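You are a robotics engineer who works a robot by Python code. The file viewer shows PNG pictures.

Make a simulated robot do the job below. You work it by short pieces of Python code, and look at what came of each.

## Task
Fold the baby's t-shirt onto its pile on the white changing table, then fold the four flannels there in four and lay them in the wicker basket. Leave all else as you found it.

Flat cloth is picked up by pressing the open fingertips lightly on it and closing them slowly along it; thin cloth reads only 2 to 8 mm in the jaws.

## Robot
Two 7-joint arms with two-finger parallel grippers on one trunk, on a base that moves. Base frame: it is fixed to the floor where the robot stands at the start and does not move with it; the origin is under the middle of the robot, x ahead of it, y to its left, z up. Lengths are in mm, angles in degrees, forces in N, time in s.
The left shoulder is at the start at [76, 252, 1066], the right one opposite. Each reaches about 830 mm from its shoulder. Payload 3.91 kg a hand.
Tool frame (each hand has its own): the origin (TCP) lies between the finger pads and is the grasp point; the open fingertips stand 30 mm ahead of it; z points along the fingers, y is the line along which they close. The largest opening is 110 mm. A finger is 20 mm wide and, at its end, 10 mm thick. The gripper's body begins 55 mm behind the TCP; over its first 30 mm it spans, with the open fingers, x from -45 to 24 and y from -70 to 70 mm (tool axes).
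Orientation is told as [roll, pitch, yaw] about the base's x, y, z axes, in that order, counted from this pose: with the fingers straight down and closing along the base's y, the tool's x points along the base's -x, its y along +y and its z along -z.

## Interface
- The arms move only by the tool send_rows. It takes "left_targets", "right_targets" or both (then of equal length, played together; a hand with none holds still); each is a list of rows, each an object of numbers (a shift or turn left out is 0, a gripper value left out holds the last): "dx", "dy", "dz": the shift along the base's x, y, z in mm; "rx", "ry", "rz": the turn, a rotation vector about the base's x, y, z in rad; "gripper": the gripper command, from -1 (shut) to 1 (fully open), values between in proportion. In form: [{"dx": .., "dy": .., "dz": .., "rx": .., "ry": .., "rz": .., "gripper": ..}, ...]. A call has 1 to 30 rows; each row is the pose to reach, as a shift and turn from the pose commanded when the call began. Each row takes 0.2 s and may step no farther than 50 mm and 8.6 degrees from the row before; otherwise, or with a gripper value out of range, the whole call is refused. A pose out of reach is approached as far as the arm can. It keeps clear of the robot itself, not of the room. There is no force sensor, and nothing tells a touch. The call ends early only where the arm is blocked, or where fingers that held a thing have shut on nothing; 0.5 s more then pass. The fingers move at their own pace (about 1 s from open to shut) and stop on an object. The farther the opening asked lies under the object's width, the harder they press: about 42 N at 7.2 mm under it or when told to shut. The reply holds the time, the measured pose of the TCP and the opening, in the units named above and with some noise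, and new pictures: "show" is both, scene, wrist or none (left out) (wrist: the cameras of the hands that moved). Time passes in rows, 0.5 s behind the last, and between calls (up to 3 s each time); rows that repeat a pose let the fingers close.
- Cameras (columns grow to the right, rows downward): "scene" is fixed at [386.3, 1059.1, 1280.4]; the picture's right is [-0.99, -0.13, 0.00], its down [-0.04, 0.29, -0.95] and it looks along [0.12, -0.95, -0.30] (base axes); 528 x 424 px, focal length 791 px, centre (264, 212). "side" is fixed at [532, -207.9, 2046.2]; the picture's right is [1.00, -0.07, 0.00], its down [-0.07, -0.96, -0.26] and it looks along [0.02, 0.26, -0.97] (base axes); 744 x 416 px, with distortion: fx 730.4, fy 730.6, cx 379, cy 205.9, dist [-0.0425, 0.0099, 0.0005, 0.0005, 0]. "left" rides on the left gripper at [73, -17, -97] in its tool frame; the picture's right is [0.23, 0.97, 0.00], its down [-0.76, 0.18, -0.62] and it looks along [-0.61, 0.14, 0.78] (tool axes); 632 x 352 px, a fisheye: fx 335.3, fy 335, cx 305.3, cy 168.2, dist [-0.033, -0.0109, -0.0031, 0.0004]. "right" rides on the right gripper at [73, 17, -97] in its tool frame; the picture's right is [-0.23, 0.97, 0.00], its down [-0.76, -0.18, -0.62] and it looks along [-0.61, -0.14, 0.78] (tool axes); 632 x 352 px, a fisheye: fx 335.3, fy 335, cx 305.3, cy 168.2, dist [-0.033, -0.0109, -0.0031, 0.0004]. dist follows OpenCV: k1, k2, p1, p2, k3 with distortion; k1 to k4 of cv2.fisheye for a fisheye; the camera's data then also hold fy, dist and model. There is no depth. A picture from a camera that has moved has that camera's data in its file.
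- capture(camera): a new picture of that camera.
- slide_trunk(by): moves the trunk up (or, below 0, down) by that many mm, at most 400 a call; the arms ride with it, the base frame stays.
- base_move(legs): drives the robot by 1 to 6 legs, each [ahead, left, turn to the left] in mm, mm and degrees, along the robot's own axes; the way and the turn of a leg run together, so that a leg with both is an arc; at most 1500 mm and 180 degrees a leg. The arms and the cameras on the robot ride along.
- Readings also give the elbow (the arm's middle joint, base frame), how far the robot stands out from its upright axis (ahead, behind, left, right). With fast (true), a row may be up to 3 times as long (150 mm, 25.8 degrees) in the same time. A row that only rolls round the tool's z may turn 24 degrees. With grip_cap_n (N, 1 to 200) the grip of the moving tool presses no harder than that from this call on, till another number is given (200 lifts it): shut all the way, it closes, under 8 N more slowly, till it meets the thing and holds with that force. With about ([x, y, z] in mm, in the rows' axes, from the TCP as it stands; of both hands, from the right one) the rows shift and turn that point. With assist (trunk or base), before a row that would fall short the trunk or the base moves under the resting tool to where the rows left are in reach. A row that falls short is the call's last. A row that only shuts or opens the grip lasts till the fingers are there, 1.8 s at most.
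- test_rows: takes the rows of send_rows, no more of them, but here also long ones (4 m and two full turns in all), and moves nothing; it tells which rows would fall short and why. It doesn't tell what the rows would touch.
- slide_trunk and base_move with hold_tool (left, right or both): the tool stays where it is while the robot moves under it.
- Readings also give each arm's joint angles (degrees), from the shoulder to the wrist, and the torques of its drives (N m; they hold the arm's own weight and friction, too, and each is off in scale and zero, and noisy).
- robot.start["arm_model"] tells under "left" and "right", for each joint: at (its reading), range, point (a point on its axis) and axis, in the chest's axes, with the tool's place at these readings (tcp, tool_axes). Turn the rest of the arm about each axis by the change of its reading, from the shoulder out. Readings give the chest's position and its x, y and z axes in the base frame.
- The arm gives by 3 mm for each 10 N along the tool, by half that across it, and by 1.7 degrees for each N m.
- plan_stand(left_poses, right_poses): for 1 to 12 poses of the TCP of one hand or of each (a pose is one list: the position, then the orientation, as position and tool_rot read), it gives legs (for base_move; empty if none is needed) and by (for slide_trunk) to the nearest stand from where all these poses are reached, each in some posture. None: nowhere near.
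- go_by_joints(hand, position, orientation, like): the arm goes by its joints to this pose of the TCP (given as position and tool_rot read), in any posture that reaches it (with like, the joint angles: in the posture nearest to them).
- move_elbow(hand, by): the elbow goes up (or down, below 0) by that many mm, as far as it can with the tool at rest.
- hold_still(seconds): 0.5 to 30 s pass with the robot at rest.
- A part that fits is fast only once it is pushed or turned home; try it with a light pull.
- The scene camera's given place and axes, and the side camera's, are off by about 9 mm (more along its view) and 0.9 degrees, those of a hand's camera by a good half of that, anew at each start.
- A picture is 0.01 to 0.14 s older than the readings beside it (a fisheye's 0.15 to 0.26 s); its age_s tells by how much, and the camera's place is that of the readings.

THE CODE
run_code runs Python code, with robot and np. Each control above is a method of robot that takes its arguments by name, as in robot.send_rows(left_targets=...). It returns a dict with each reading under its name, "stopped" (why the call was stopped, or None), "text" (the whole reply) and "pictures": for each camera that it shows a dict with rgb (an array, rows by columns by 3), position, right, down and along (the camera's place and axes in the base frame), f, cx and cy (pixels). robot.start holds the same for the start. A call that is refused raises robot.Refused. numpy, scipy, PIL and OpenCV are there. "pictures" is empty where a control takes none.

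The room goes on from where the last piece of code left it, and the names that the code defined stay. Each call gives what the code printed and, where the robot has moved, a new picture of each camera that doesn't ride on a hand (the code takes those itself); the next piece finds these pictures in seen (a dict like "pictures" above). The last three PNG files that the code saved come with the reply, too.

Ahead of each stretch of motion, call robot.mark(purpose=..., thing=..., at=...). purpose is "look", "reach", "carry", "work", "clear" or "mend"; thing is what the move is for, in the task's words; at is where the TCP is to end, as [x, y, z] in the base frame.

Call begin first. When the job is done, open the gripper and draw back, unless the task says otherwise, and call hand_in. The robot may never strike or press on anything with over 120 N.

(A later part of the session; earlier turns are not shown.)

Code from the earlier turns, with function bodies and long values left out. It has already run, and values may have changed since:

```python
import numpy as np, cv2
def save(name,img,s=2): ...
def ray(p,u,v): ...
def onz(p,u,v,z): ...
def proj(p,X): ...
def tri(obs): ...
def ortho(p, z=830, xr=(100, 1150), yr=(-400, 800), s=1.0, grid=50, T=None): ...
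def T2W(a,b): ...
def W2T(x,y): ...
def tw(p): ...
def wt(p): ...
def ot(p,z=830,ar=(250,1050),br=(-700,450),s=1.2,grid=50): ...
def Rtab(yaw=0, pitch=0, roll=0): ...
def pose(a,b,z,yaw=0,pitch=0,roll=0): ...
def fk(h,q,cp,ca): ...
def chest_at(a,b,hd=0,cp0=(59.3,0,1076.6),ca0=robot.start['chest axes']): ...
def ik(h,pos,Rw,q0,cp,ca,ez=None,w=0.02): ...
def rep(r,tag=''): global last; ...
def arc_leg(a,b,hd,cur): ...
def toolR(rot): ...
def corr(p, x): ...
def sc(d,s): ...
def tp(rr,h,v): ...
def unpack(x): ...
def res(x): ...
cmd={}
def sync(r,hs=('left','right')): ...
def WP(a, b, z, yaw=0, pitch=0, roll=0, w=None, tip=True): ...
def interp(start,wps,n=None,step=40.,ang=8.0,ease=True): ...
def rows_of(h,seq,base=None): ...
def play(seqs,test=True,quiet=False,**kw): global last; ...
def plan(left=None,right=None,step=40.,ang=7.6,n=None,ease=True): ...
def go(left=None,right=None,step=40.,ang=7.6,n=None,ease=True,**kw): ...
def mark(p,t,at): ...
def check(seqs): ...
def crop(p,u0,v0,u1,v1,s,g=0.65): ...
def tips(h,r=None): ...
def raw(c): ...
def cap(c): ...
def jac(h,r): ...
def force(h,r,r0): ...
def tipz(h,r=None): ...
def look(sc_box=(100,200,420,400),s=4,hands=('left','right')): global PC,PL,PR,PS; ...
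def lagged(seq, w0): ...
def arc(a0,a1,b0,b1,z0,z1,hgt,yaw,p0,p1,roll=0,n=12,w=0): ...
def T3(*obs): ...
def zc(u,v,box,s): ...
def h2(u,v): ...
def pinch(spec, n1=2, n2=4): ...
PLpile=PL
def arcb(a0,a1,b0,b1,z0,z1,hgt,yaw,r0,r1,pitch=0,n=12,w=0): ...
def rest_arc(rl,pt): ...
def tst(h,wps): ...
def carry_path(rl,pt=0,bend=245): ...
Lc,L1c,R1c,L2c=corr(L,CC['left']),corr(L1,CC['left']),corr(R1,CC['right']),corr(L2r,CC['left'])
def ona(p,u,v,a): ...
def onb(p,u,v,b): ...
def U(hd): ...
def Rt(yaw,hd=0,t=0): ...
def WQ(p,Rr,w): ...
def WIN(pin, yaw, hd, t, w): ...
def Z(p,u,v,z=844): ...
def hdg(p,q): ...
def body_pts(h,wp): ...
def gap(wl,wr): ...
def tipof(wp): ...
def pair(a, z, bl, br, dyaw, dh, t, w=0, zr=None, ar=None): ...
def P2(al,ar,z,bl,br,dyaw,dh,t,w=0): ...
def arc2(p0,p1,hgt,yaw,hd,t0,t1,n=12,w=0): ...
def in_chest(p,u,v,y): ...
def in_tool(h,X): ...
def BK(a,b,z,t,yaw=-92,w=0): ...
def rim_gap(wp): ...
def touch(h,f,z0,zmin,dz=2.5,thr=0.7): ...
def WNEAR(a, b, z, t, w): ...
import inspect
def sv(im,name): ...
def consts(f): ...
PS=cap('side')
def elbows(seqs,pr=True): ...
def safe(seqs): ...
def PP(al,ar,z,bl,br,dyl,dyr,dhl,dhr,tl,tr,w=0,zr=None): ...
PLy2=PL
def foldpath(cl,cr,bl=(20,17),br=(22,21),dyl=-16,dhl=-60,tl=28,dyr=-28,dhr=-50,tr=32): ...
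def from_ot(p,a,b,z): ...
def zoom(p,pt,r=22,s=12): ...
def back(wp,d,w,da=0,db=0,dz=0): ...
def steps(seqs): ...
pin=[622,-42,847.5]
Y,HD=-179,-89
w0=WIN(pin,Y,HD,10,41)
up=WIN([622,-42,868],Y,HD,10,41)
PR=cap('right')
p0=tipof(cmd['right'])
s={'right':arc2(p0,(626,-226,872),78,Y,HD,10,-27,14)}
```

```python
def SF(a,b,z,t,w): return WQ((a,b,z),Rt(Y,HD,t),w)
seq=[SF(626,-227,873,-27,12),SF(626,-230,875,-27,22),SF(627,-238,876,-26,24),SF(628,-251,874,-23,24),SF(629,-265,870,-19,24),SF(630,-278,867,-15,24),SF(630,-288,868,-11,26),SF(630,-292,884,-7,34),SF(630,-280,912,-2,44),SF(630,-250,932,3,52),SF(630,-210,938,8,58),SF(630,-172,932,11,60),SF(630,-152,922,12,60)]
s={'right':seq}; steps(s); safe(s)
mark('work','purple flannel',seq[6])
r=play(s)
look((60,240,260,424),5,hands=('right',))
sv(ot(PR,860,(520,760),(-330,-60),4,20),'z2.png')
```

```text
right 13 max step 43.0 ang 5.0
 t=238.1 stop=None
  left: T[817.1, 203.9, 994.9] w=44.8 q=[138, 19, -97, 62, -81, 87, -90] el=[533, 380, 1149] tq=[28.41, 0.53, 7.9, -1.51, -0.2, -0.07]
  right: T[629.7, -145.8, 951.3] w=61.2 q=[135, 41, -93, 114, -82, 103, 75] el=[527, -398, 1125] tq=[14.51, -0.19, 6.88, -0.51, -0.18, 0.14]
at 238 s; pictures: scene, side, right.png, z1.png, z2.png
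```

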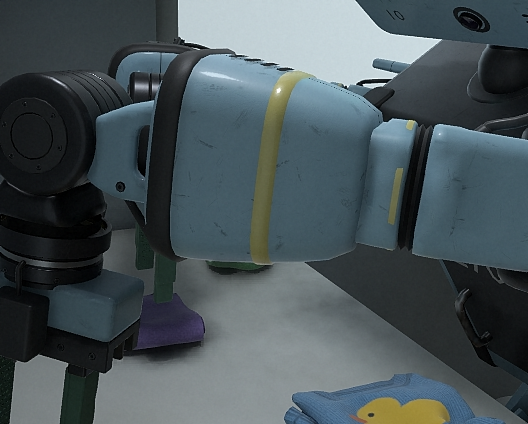

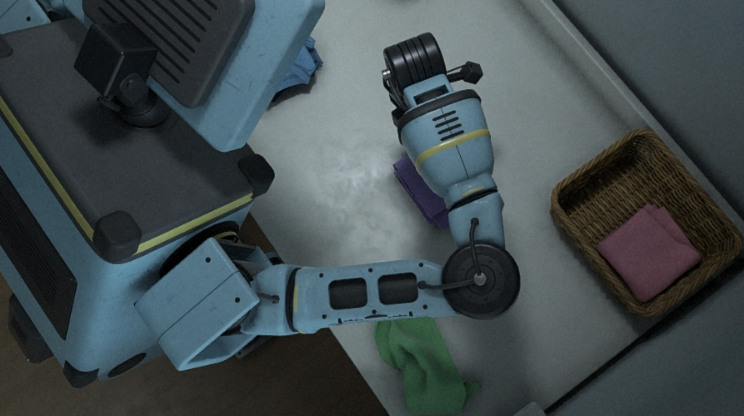

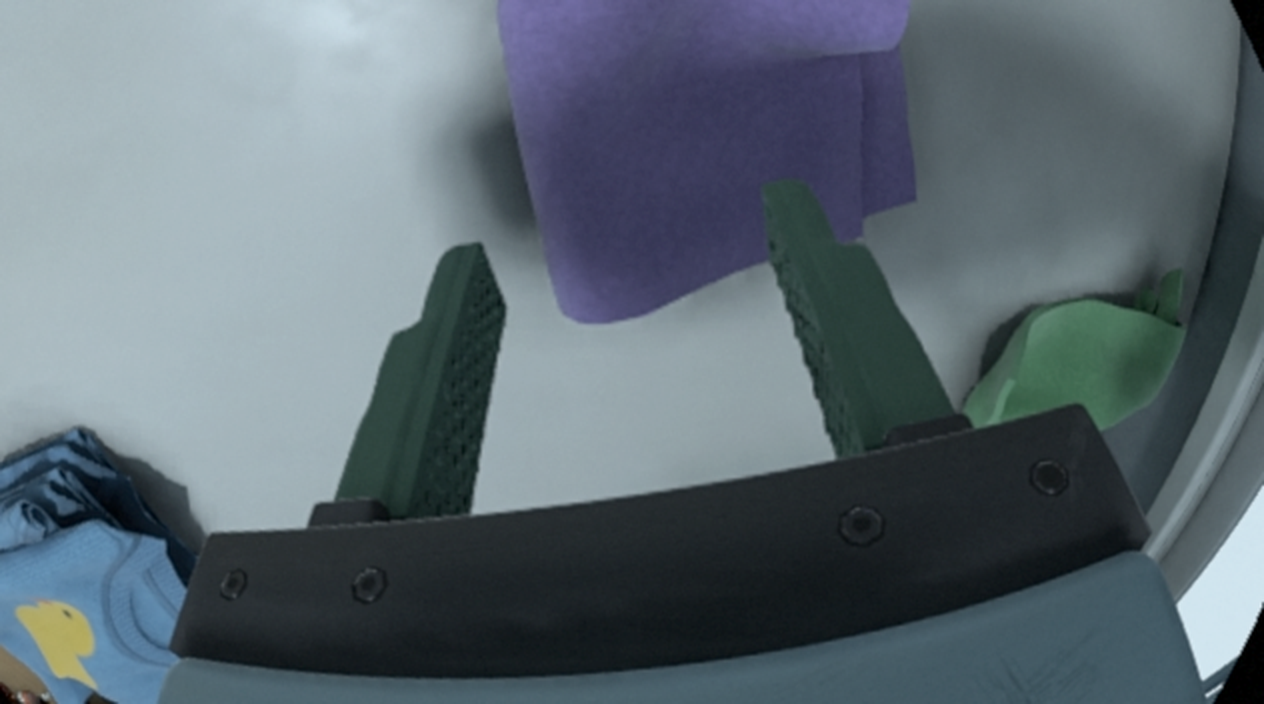

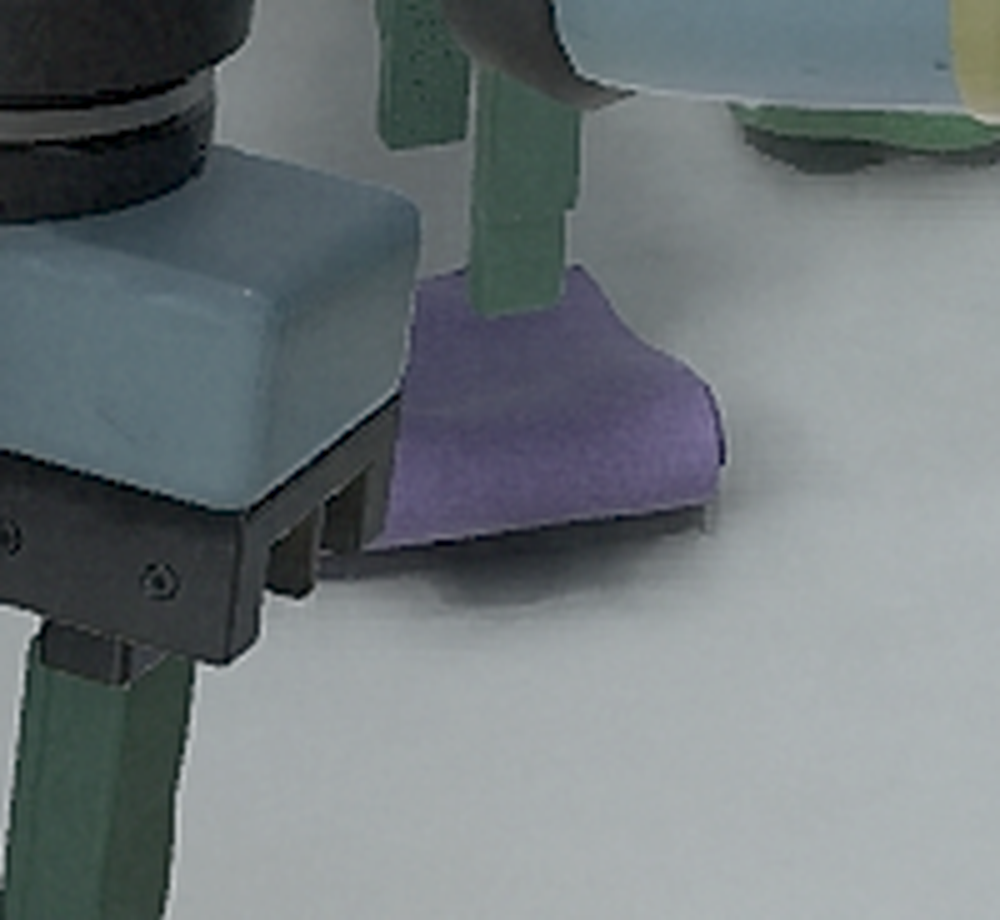

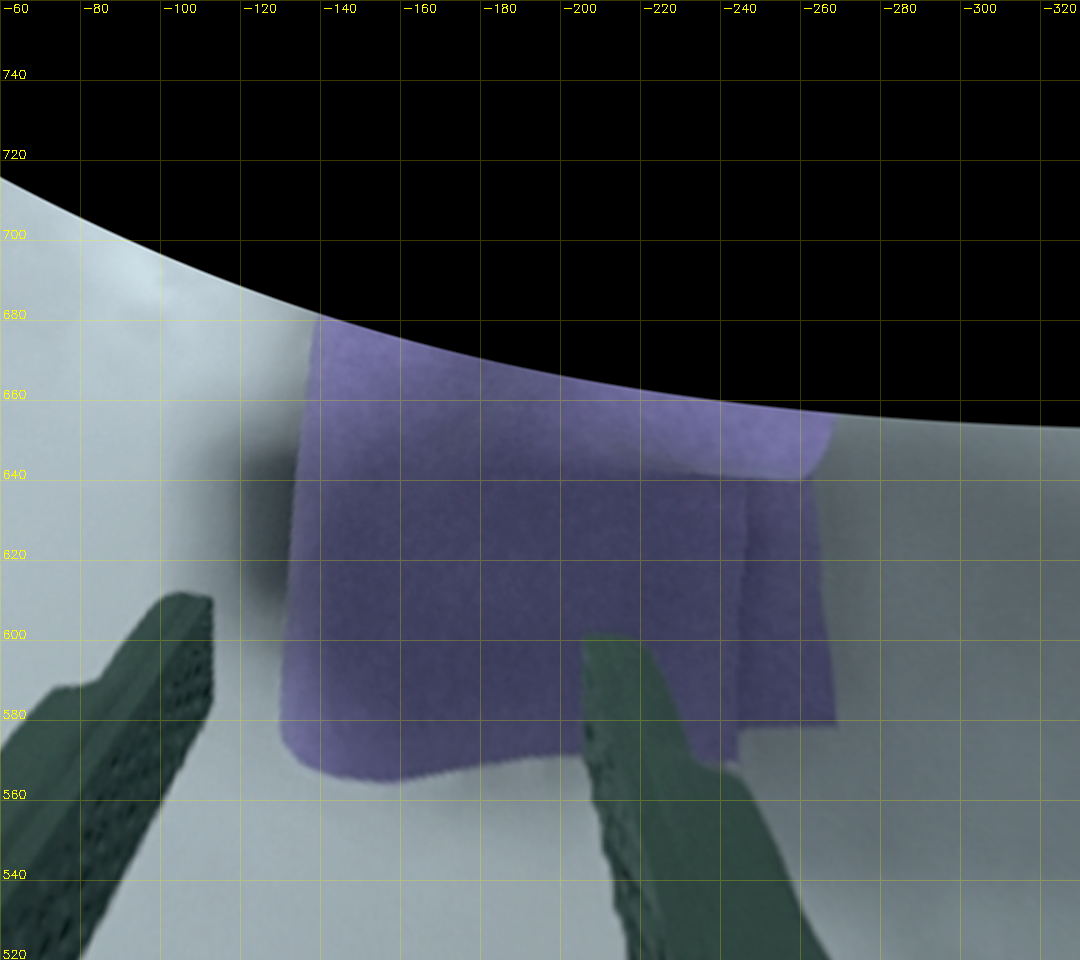

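```python
Y,HD=-184,-94
pin=[624,-181,856.5]
w0=WIN(pin,Y,HD,13.5,60); up=WIN([624,-181,884],Y,HD,13.5,60)
print(tipof(w0))
mark('reach','purple flannel',w0)
r=play({'right':interp(cmd['right'],[up],2,ease=False)+interp(up,[w0],3)})
print('cmd z',cmd['right'][0][2])
look((60,240,260,424),5,hands=('right',))
```

```text
[ 626.0348729  -151.89996172  849.49663908]
 t=239.5 stop=None
  left: T[817.0, 204.1, 994.9] w=44.8 q=[138, 19, -97, 62, -81, 87, -90] el=[533, 380, 1149] tq=[28.24, 0.02, 8.25, -1.54, -0.17, -0.03]
  right: T[626.4, -144.3, 879.0] w=61.2 q=[128, 40, -97, 115, -89, 98, 82] el=[534, -393, 1089] tq=[14.97, -0.49, 5.95, 0.03, -0.15, 0.21]
cmd z 878.6677366962532
at 239 s; pictures: scene, side, right.png, z1.png
```

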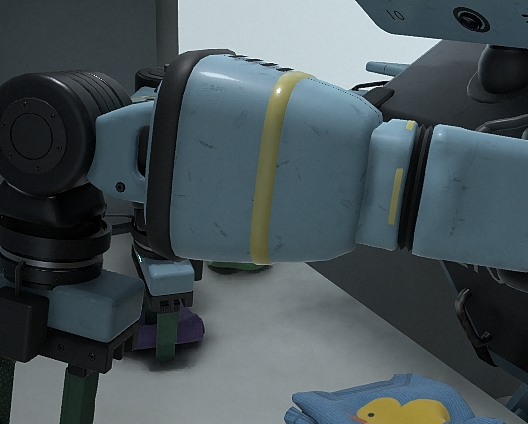

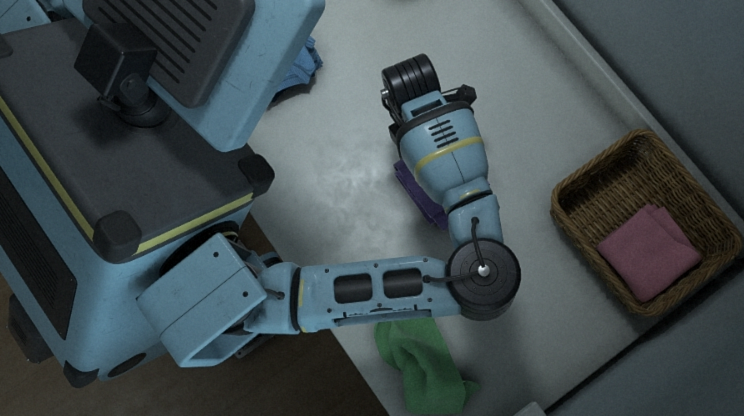

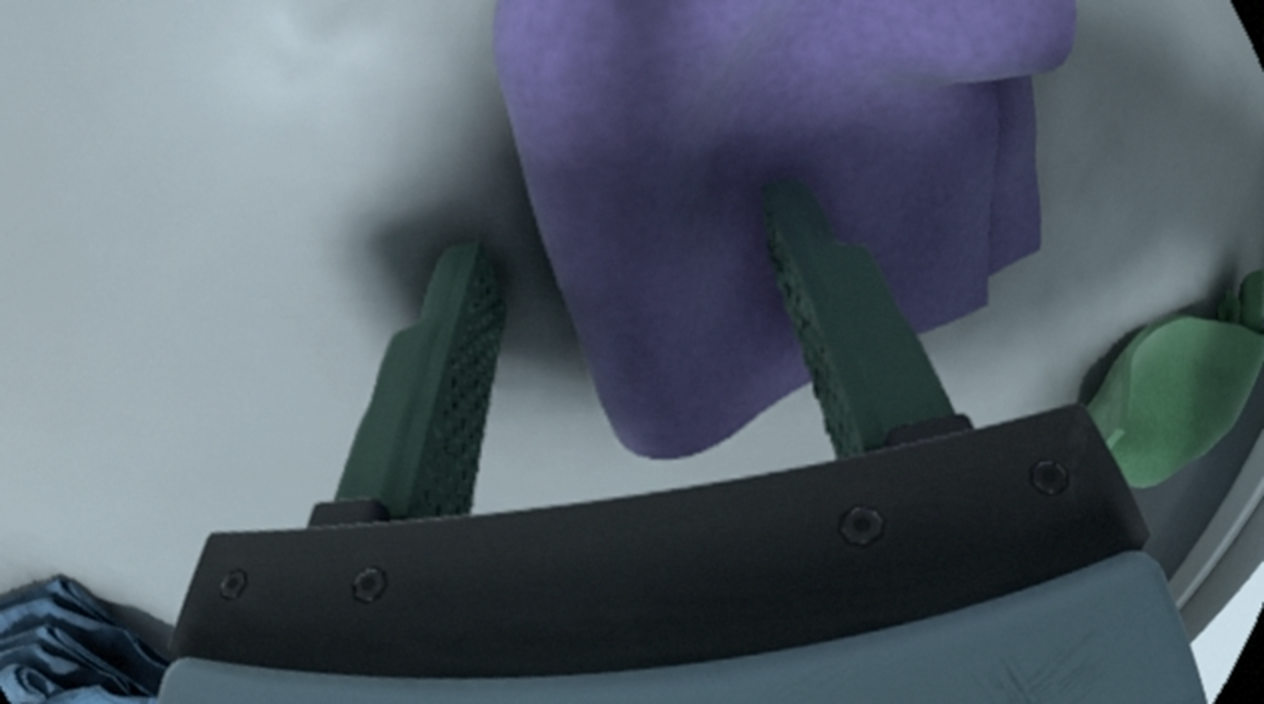

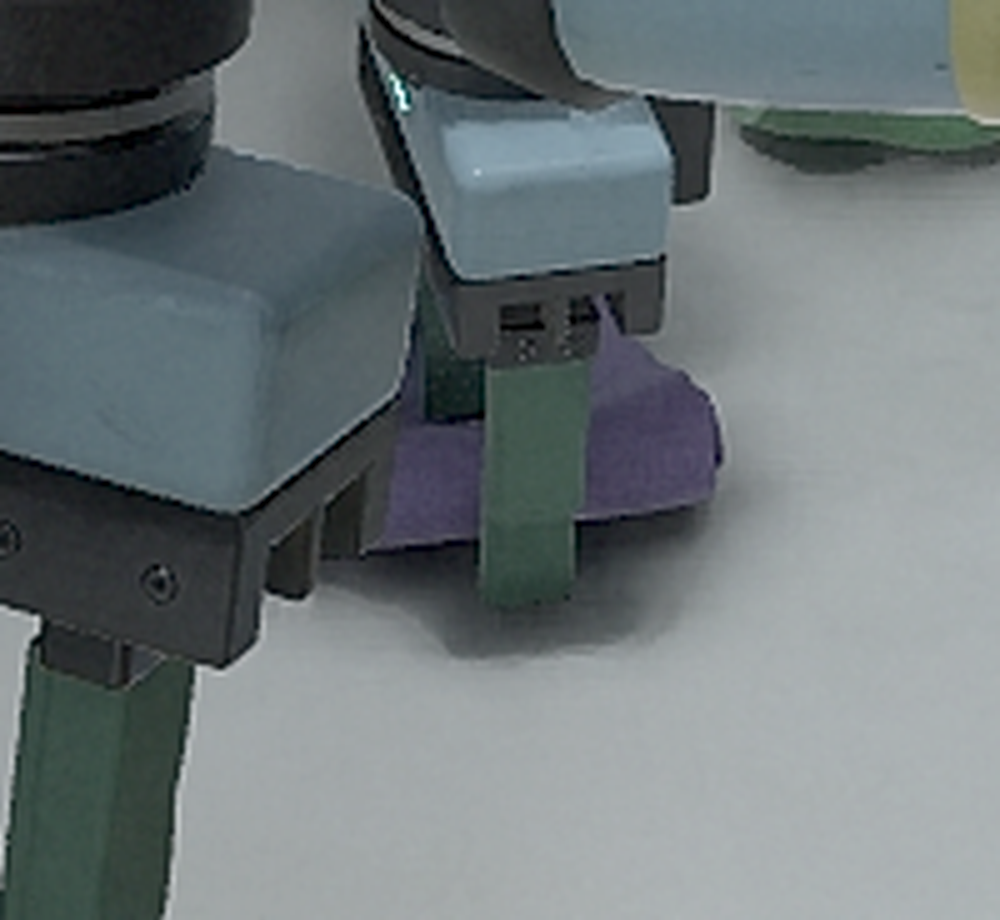

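```python
pin=[624,-181,855.2]
seq=[WIN(pin,Y,HD,t,w) for w,t in [(56,12.8),(50,14),(43,15.8),(36,18.3),(29,21.8),(22,26),(16,29),(16,30)]]
seq[-1][2]=0.
sq=lagged(seq,60)
print([(round(tipof(w_)[1]),w_[2]) for w_ in sq])
s={'right':sq}; steps(s); safe(s)
mark('work','purple flannel',seq[-1])
r=play(s)
look((60,240,260,424),5,hands=('right',))
```

```text
[(-154, 60), (-157, 56), (-160, 50), (-164, 43), (-168, 36), (-171, 29), (-174, 22), (-174, 16), (-174, 0.0)]
right 9 max step 2.7 ang 4.2
 t=242.3 stop=None
  left: T[816.8, 204.0, 994.9] w=44.8 q=[138, 19, -98, 62, -80, 87, -90] el=[534, 380, 1150] tq=[28.64, 0.2, 7.99, -1.45, -0.21, -0.08]
  right: T[624.9, -159.4, 878.2] w=9.1 q=[138, 30, -113, 112, -86, 102, 84] el=[551, -347, 1136] tq=[14.96, -0.41, 5.7, -0.71, -0.07, -0.21]
at 242 s; pictures: scene, side, right.png, z1.png
```

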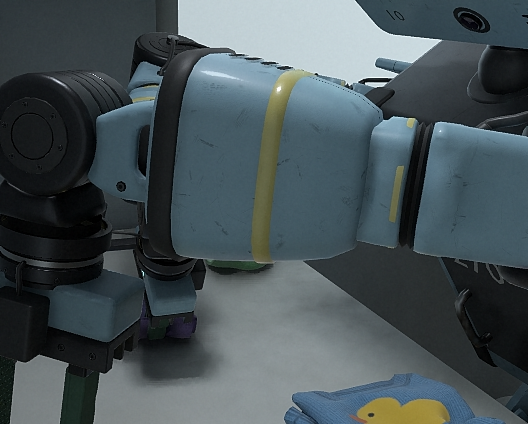

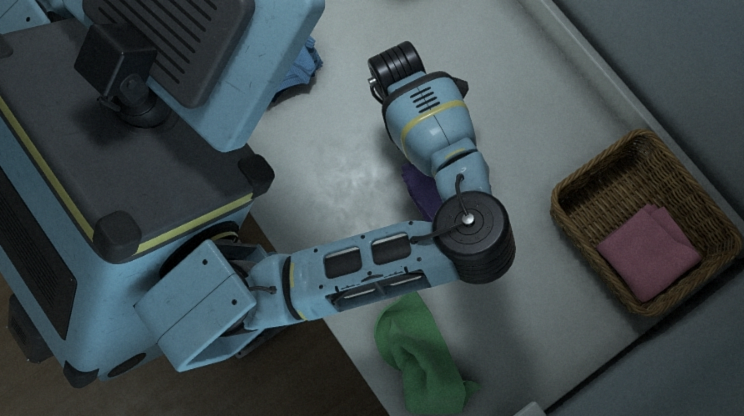

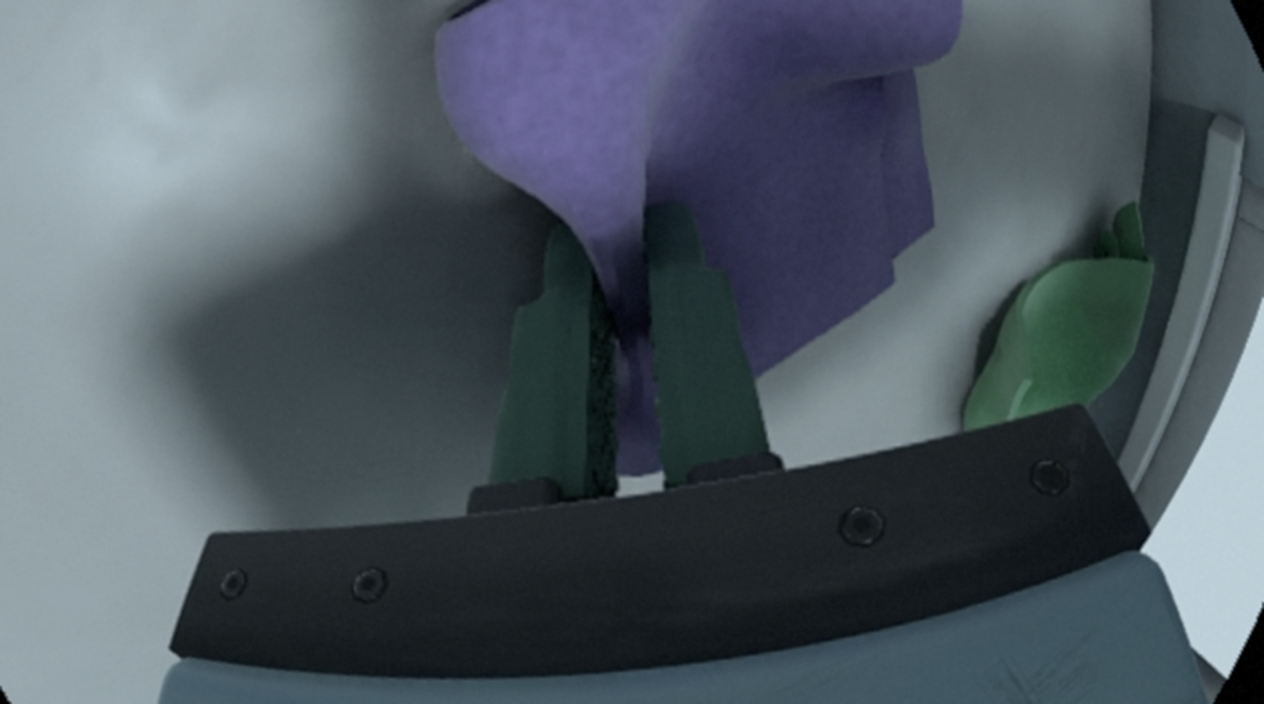

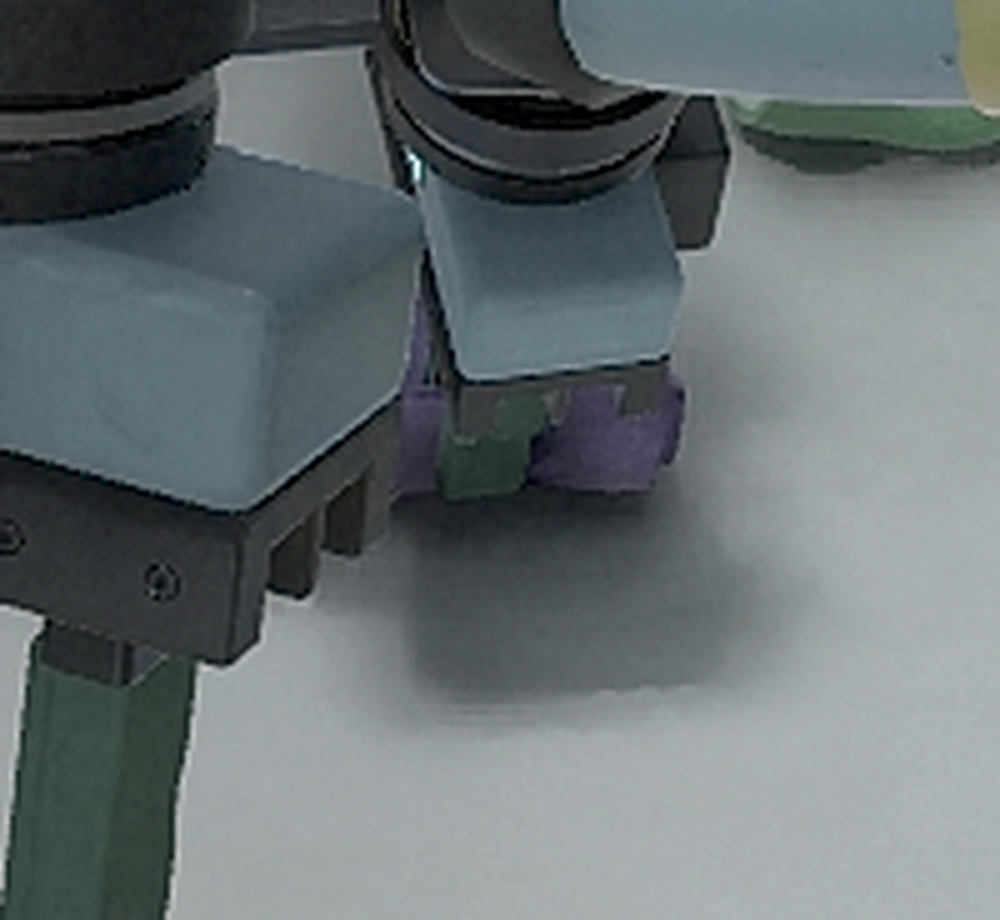

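```python
PLy3=cap('left')
def ofo(p,a,b,z=865): return np.ravel(proj(p,tw(np.array([a,b,z],float))))[:2]
print(T3((PLy3,*h2(638,105)),(L1c,*ofo(L1c,833,207)),(PLy2,*ofo(PLy2,832,207)),(PLpile,*ofo(PLpile,842,210))))
print(T3((PLy3,*h2(615,97)),(L1c,*ofo(L1c,846,197)),(PLy2,*ofo(PLy2,844,193)),(PLpile,*ofo(PLpile,860,198))))
B=-425
carry=[WQ((624,-190,890),Rt(-184,-94,30),0),WQ((630,-212,955),Rt(-178,-88,31),0),WQ((700,-280,1035),Rt(-145,-55,31),0),WQ((800,-370,1055),Rt(-108,-18,31),0),BK(862,B,1030,31),BK(868,B,985,30)]
s=plan(right=carry,step=30); steps(s); check(s); safe(s)
lay=[BK(866,B,950,27),BK(852,B,926,22),BK(832,B,900,17),BK(819,B,882,13),BK(815,B,873,12)]
print([rim_gap(w_) for w_ in carry[-2:]+lay]); tst('right',carry+lay)
```

```text
[827.2 201.7 875.1] [4.6, 3.2, 1.3, 3.2]
[827.16894037 201.67124656 875.10337723]
[834.5 189.2 881.2] [2.7, 4.4, 5.6, 3.7]
[834.54326189 189.2428916  881.16637605]
right 18 max step 33.7 ang 8.2
right 18 err 0.0 q [143, 58, -103, 71, -90, 69, -72] elbow b -481.0 -358.0 z 1130.0 end [ 457. -473. 1130.]
every row is in reach
[116, 79, 57, 52, 30, 17, 10]
right every row is in reach
at 242 s; pictures: scene, side
```

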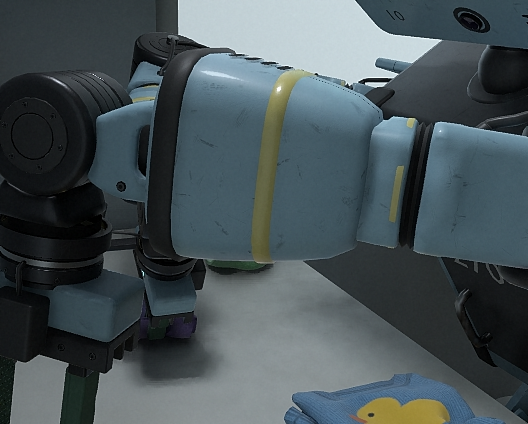

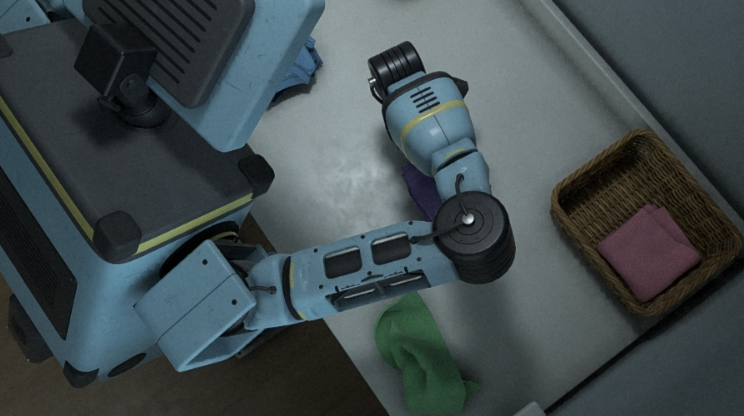

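```python
s=plan(right=carry,step=30); n=len(s['right'])
Rg=Rt(50,-8,9); wg=WQ((831,196,859),Rg,46)
sl=interp(cmd['left'],[wg],n-7)+lagged(interp(wg,[WQ((831,196,859),Rg,0)],6,ease=False),46)
print(n,len(sl))
sl=sl[-n:] if len(sl)>n else sl+[sl[-1]]*(n-len(sl))
s['left']=sl; steps(s); safe(s)
mark('carry','purple flannel',carry[-1])
r=play(s)
look((0,100,200,320),4)
sv(crop(PS,540,110,744,330,4),'z1.png')
```

```text
18 18
right 18 max step 33.7 ang 8.2
left 18 max step 10.8 ang 0.0
 t=246.5 stop=None
  left: T[825.7, 196.8, 889.0] w=9.5 q=[129, 18, -101, 63, -85, 78, -88] el=[544, 377, 1098] tq=[27.03, 0.6, 7.28, -1.19, -0.31, -0.02]
  right: T[852.8, -424.3, 1010.8] w=8.4 q=[139, 58, -97, 71, -93, 71, -72] el=[459, -474, 1120] tq=[16.39, -3.24, 6.92, 0.12, -0.18, -0.51]
at 247 s; pictures: scene, side, left.png, right.png, z1.png
```

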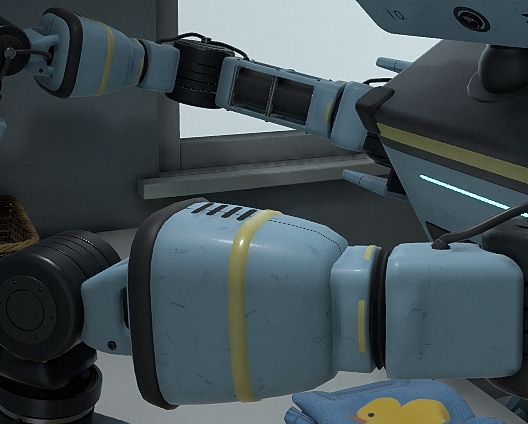

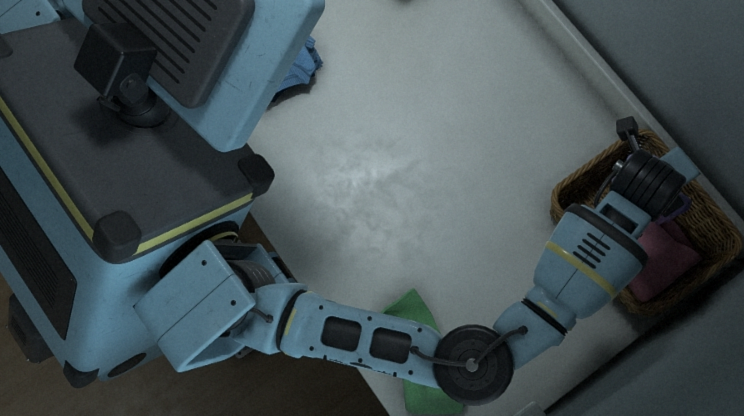

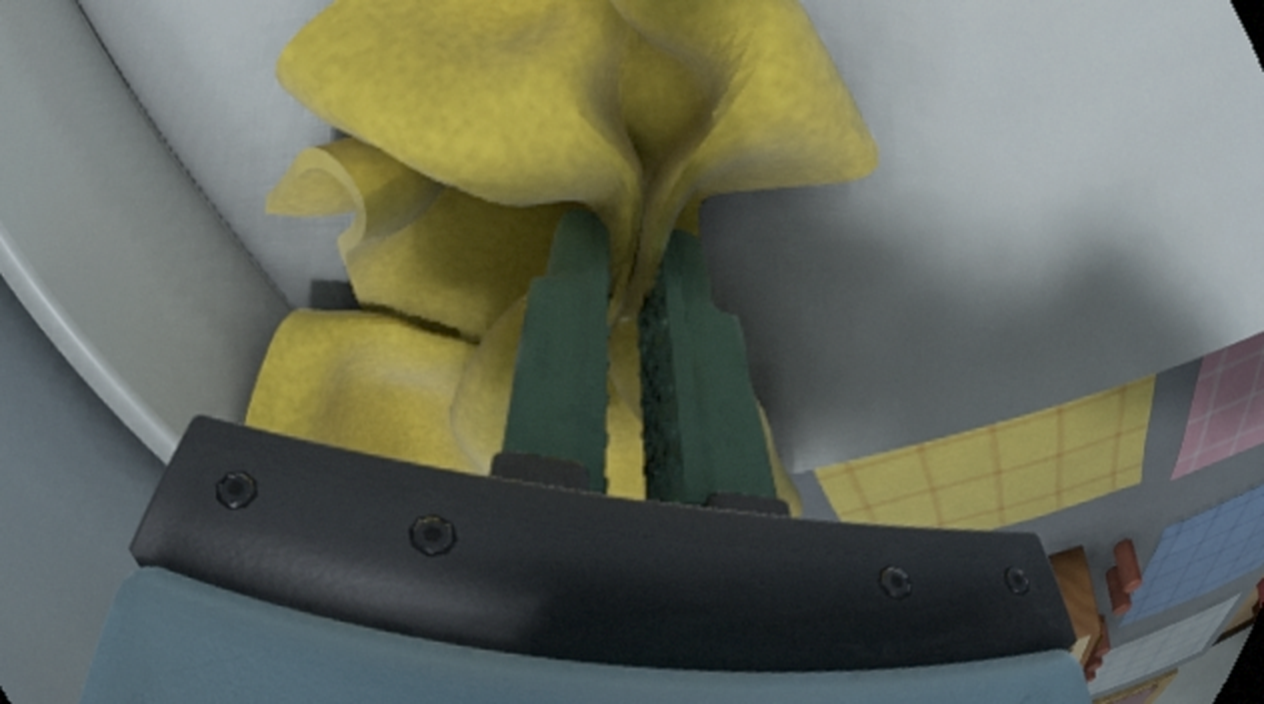

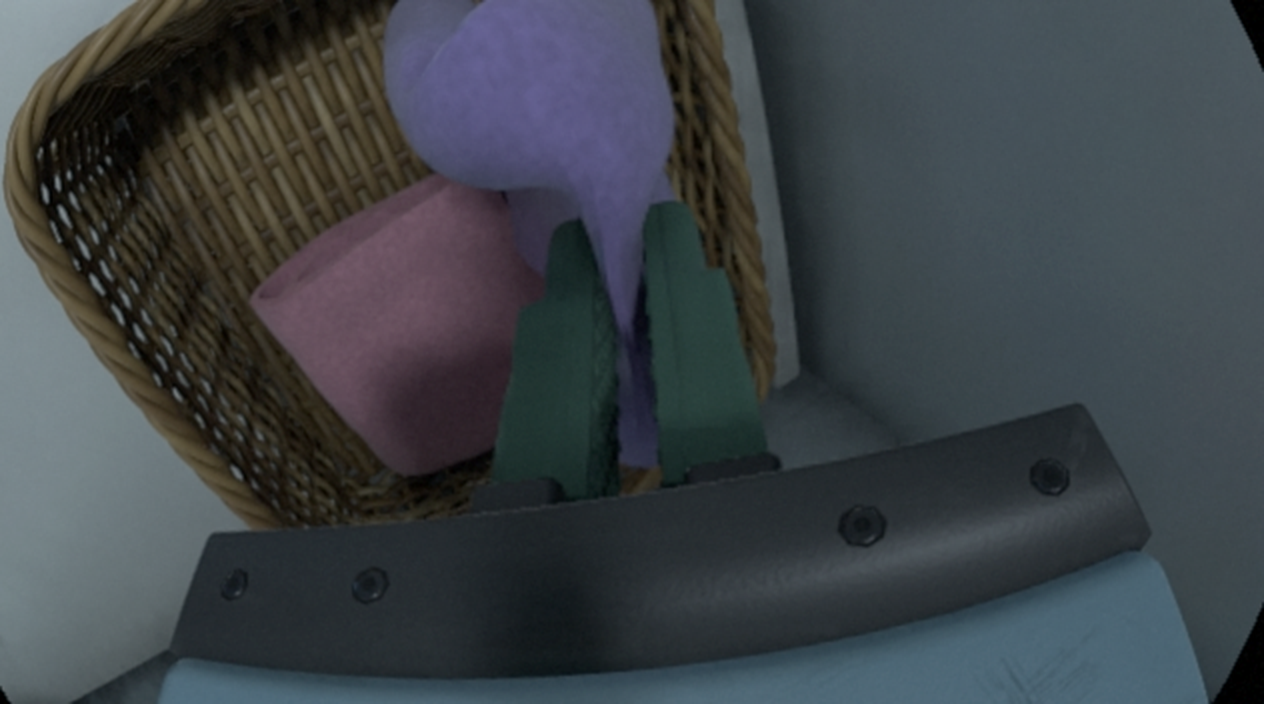

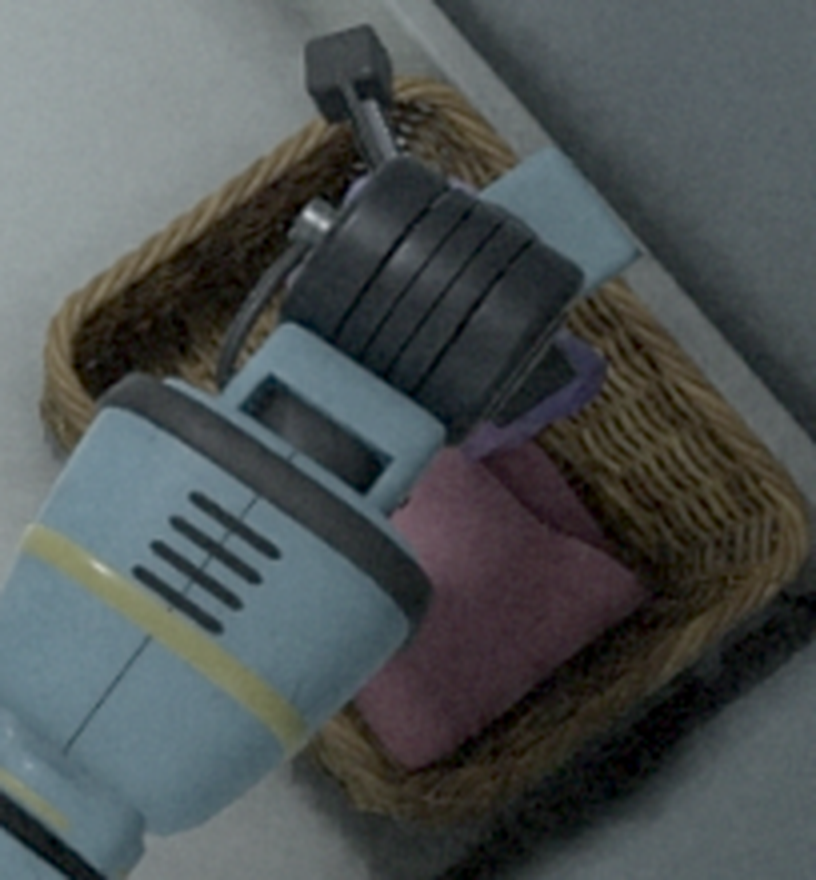

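```python
PR=cap('right'); PS=cap('side')
sv(crop(PR,160,0,380,180,5,0.5),'z1.png')
for u,v in [(507,192),(520,255),(545,285),(388,50),(400,110),(660,30),(672,190)]:
    print((u,v),[np.round(Z(PR,u,v,z)).tolist() for z in (895,920,950,980)])
sb=(540,110,744,330)
for uv in [(605,385),(470,450),(355,185),(455,185)]:
    print(uv,[np.round(wt(onz(PS,*zc(*uv,sb,4),z))).tolist() for z in (900,950,1000)])
```

```text
(507, 192) [[868.0, -440.0, 895.0], [862.0, -429.0, 920.0], [855.0, -415.0, 950.0], [847.0, -402.0, 980.0]]
(520, 255) [[863.0, -465.0, 895.0], [858.0, -451.0, 920.0], [851.0, -433.0, 950.0], [845.0, -416.0, 980.0]]
(545, 285) [[868.0, -481.0, 895.0], [862.0, -465.0, 920.0], [855.0, -445.0, 950.0], [848.0, -426.0, 980.0]]
(388, 50) [[849.0, -378.0, 895.0], [846.0, -374.0, 920.0], [841.0, -369.0, 950.0], [837.0, -365.0, 980.0]]
(400, 110) [[845.0, -397.0, 895.0], [842.0, -391.0, 920.0], [838.0, -384.0, 950.0], [834.0, -376.0, 980.0]]
(660, 30) [[941.0, -408.0, 895.0], [926.0, -401.0, 920.0], [909.0, -392.0, 950.0], [891.0, -383.0, 980.0]]
(672, 190) [[929.0, -471.0, 895.0], [916.0, -456.0, 920.0], [900.0, -438.0, 950.0], [884.0, -420.0, 980.0]]
(605, 385) [[922.0, -486.0, 900.0], [897.0, -485.0, 950.0], [872.0, -483.0, 1000.0]]
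(470, 450) [[859.0, -475.0, 900.0], [836.0, -474.0, 950.0], [814.0, -473.0, 1000.0]]
(355, 185) [[894.0, -361.0, 900.0], [870.0, -365.0, 950.0], [846.0, -369.0, 1000.0]]
(455, 185) [[928.0, -385.0, 900.0], [902.0, -388.0, 950.0], [877.0, -391.0, 1000.0]]
at 248 s; pictures: z1.png
```

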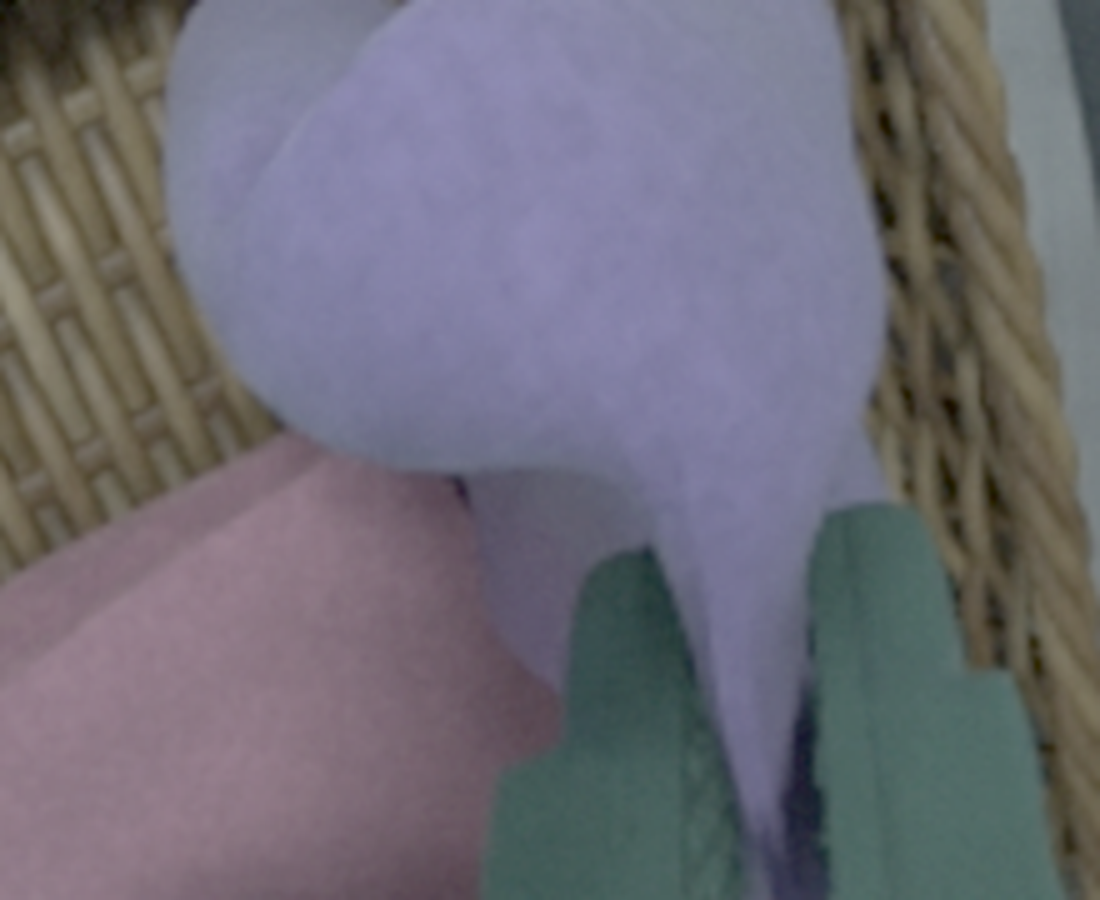

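```python
lay=[BK(878,B,972,39),BK(868,B,950,44),BK(850,B,932,41),BK(832,B,913,31),BK(817,B,894,21),BK(807,B,877,13)]
drag=[WQ((822,160,876),Rt(50,-8,9),0),WQ((785,60,878),Rt(50,-20,8),0),WQ((715,-50,876),Rt(52,-35,8),0),WQ((635,-125,866),Rt(55,-45,8),0)]
s=plan(left=drag,right=lay,step=26,ang=4); steps(s); safe(s); check(s)
print([rim_gap(w_) for w_ in s['right']]); print([int(gap(a_,b_)) for a_,b_ in zip(s['left'],s['right'])])
print([tuple(np.round(tipof(w_)[[0,2]]).astype(int)) for w_ in s['right']])
```

```text
left 15 max step 28.9 ang 0.8
right 15 max step 21.4 ang 3.4
left 15 err 0.0 q [131, -13, -98, 73, -83, 77, -42] elbow b 196.0 367.0 z 1104.0 end [ 543.  196. 1113.]
right 15 err 0.0 q [132, 60, -101, 74, -89, 77, -71] elbow b -511.0 -477.0 z 1089.0 end [ 454. -482. 1093.]
every row is in reach
[76, 72, 67, 59, 37, 20, 17, 17, 18, 18, 18, 18, 17, 16, 14]
[430, 407, 383, 357, 328, 302, 280, 259, 241, 227, 217, 209, 201, 196, 194]
[(np.int64(873), np.int64(984)), (np.int64(876), np.int64(980)), (np.int64(878), np.int64(974)), (np.int64(876), np.int64(963)), (np.int64(866), np.int64(948)), (np.int64(850), np.int64(932)), (np.int64(842), np.int64(924)), (np.int64(837), np.int64(918)), (np.int64(832), np.int64(913)), (np.int64(826), np.int64(906)), (np.int64(822), np.int64(900)), (np.int64(817), np.int64(894)), (np.int64(813), np.int64(888)), (np.int64(810), np.int64(883)), (np.int64(807), np.int64(877))]
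at 248 s; pictures: scene, side
```

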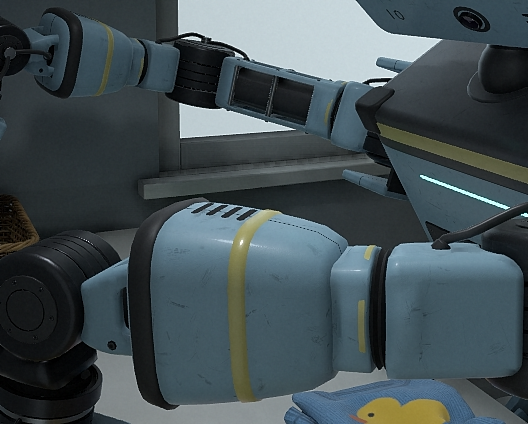

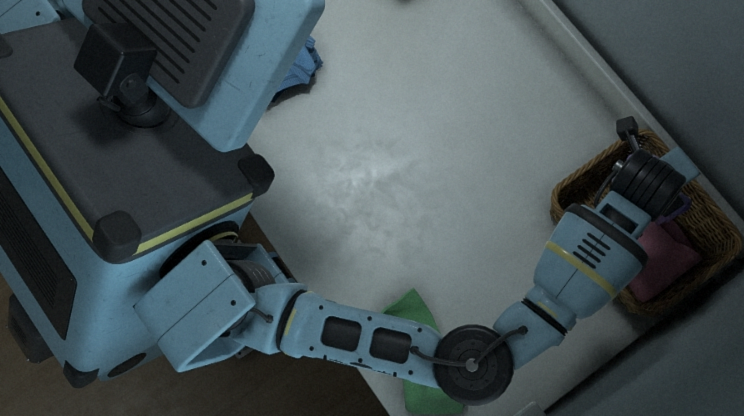

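```python
mark('carry','purple flannel',lay[-1])
r=play(s)
look((0,200,400,424),3)
sv(ot(PS,862,(480,960),(-610,60),1.8,50),'z1.png')
```

```text
t=251.3 stop=None
  left: T[631.4, -122.0, 895.7] w=9.1 q=[126, -13, -92, 73, -90, 82, -42] el=[546, 198, 1090] tq=[22.29, 1.85, 9.58, -0.85, -0.04, -0.17]
  right: T[801.0, -423.9, 907.1] w=8.4 q=[132, 60, -102, 74, -88, 76, -71] el=[454, -481, 1097] tq=[14.47, -1.49, 6.35, 0.34, 0.06, 0.05]
at 252 s; pictures: scene, side, left.png, right.png, z1.png
```

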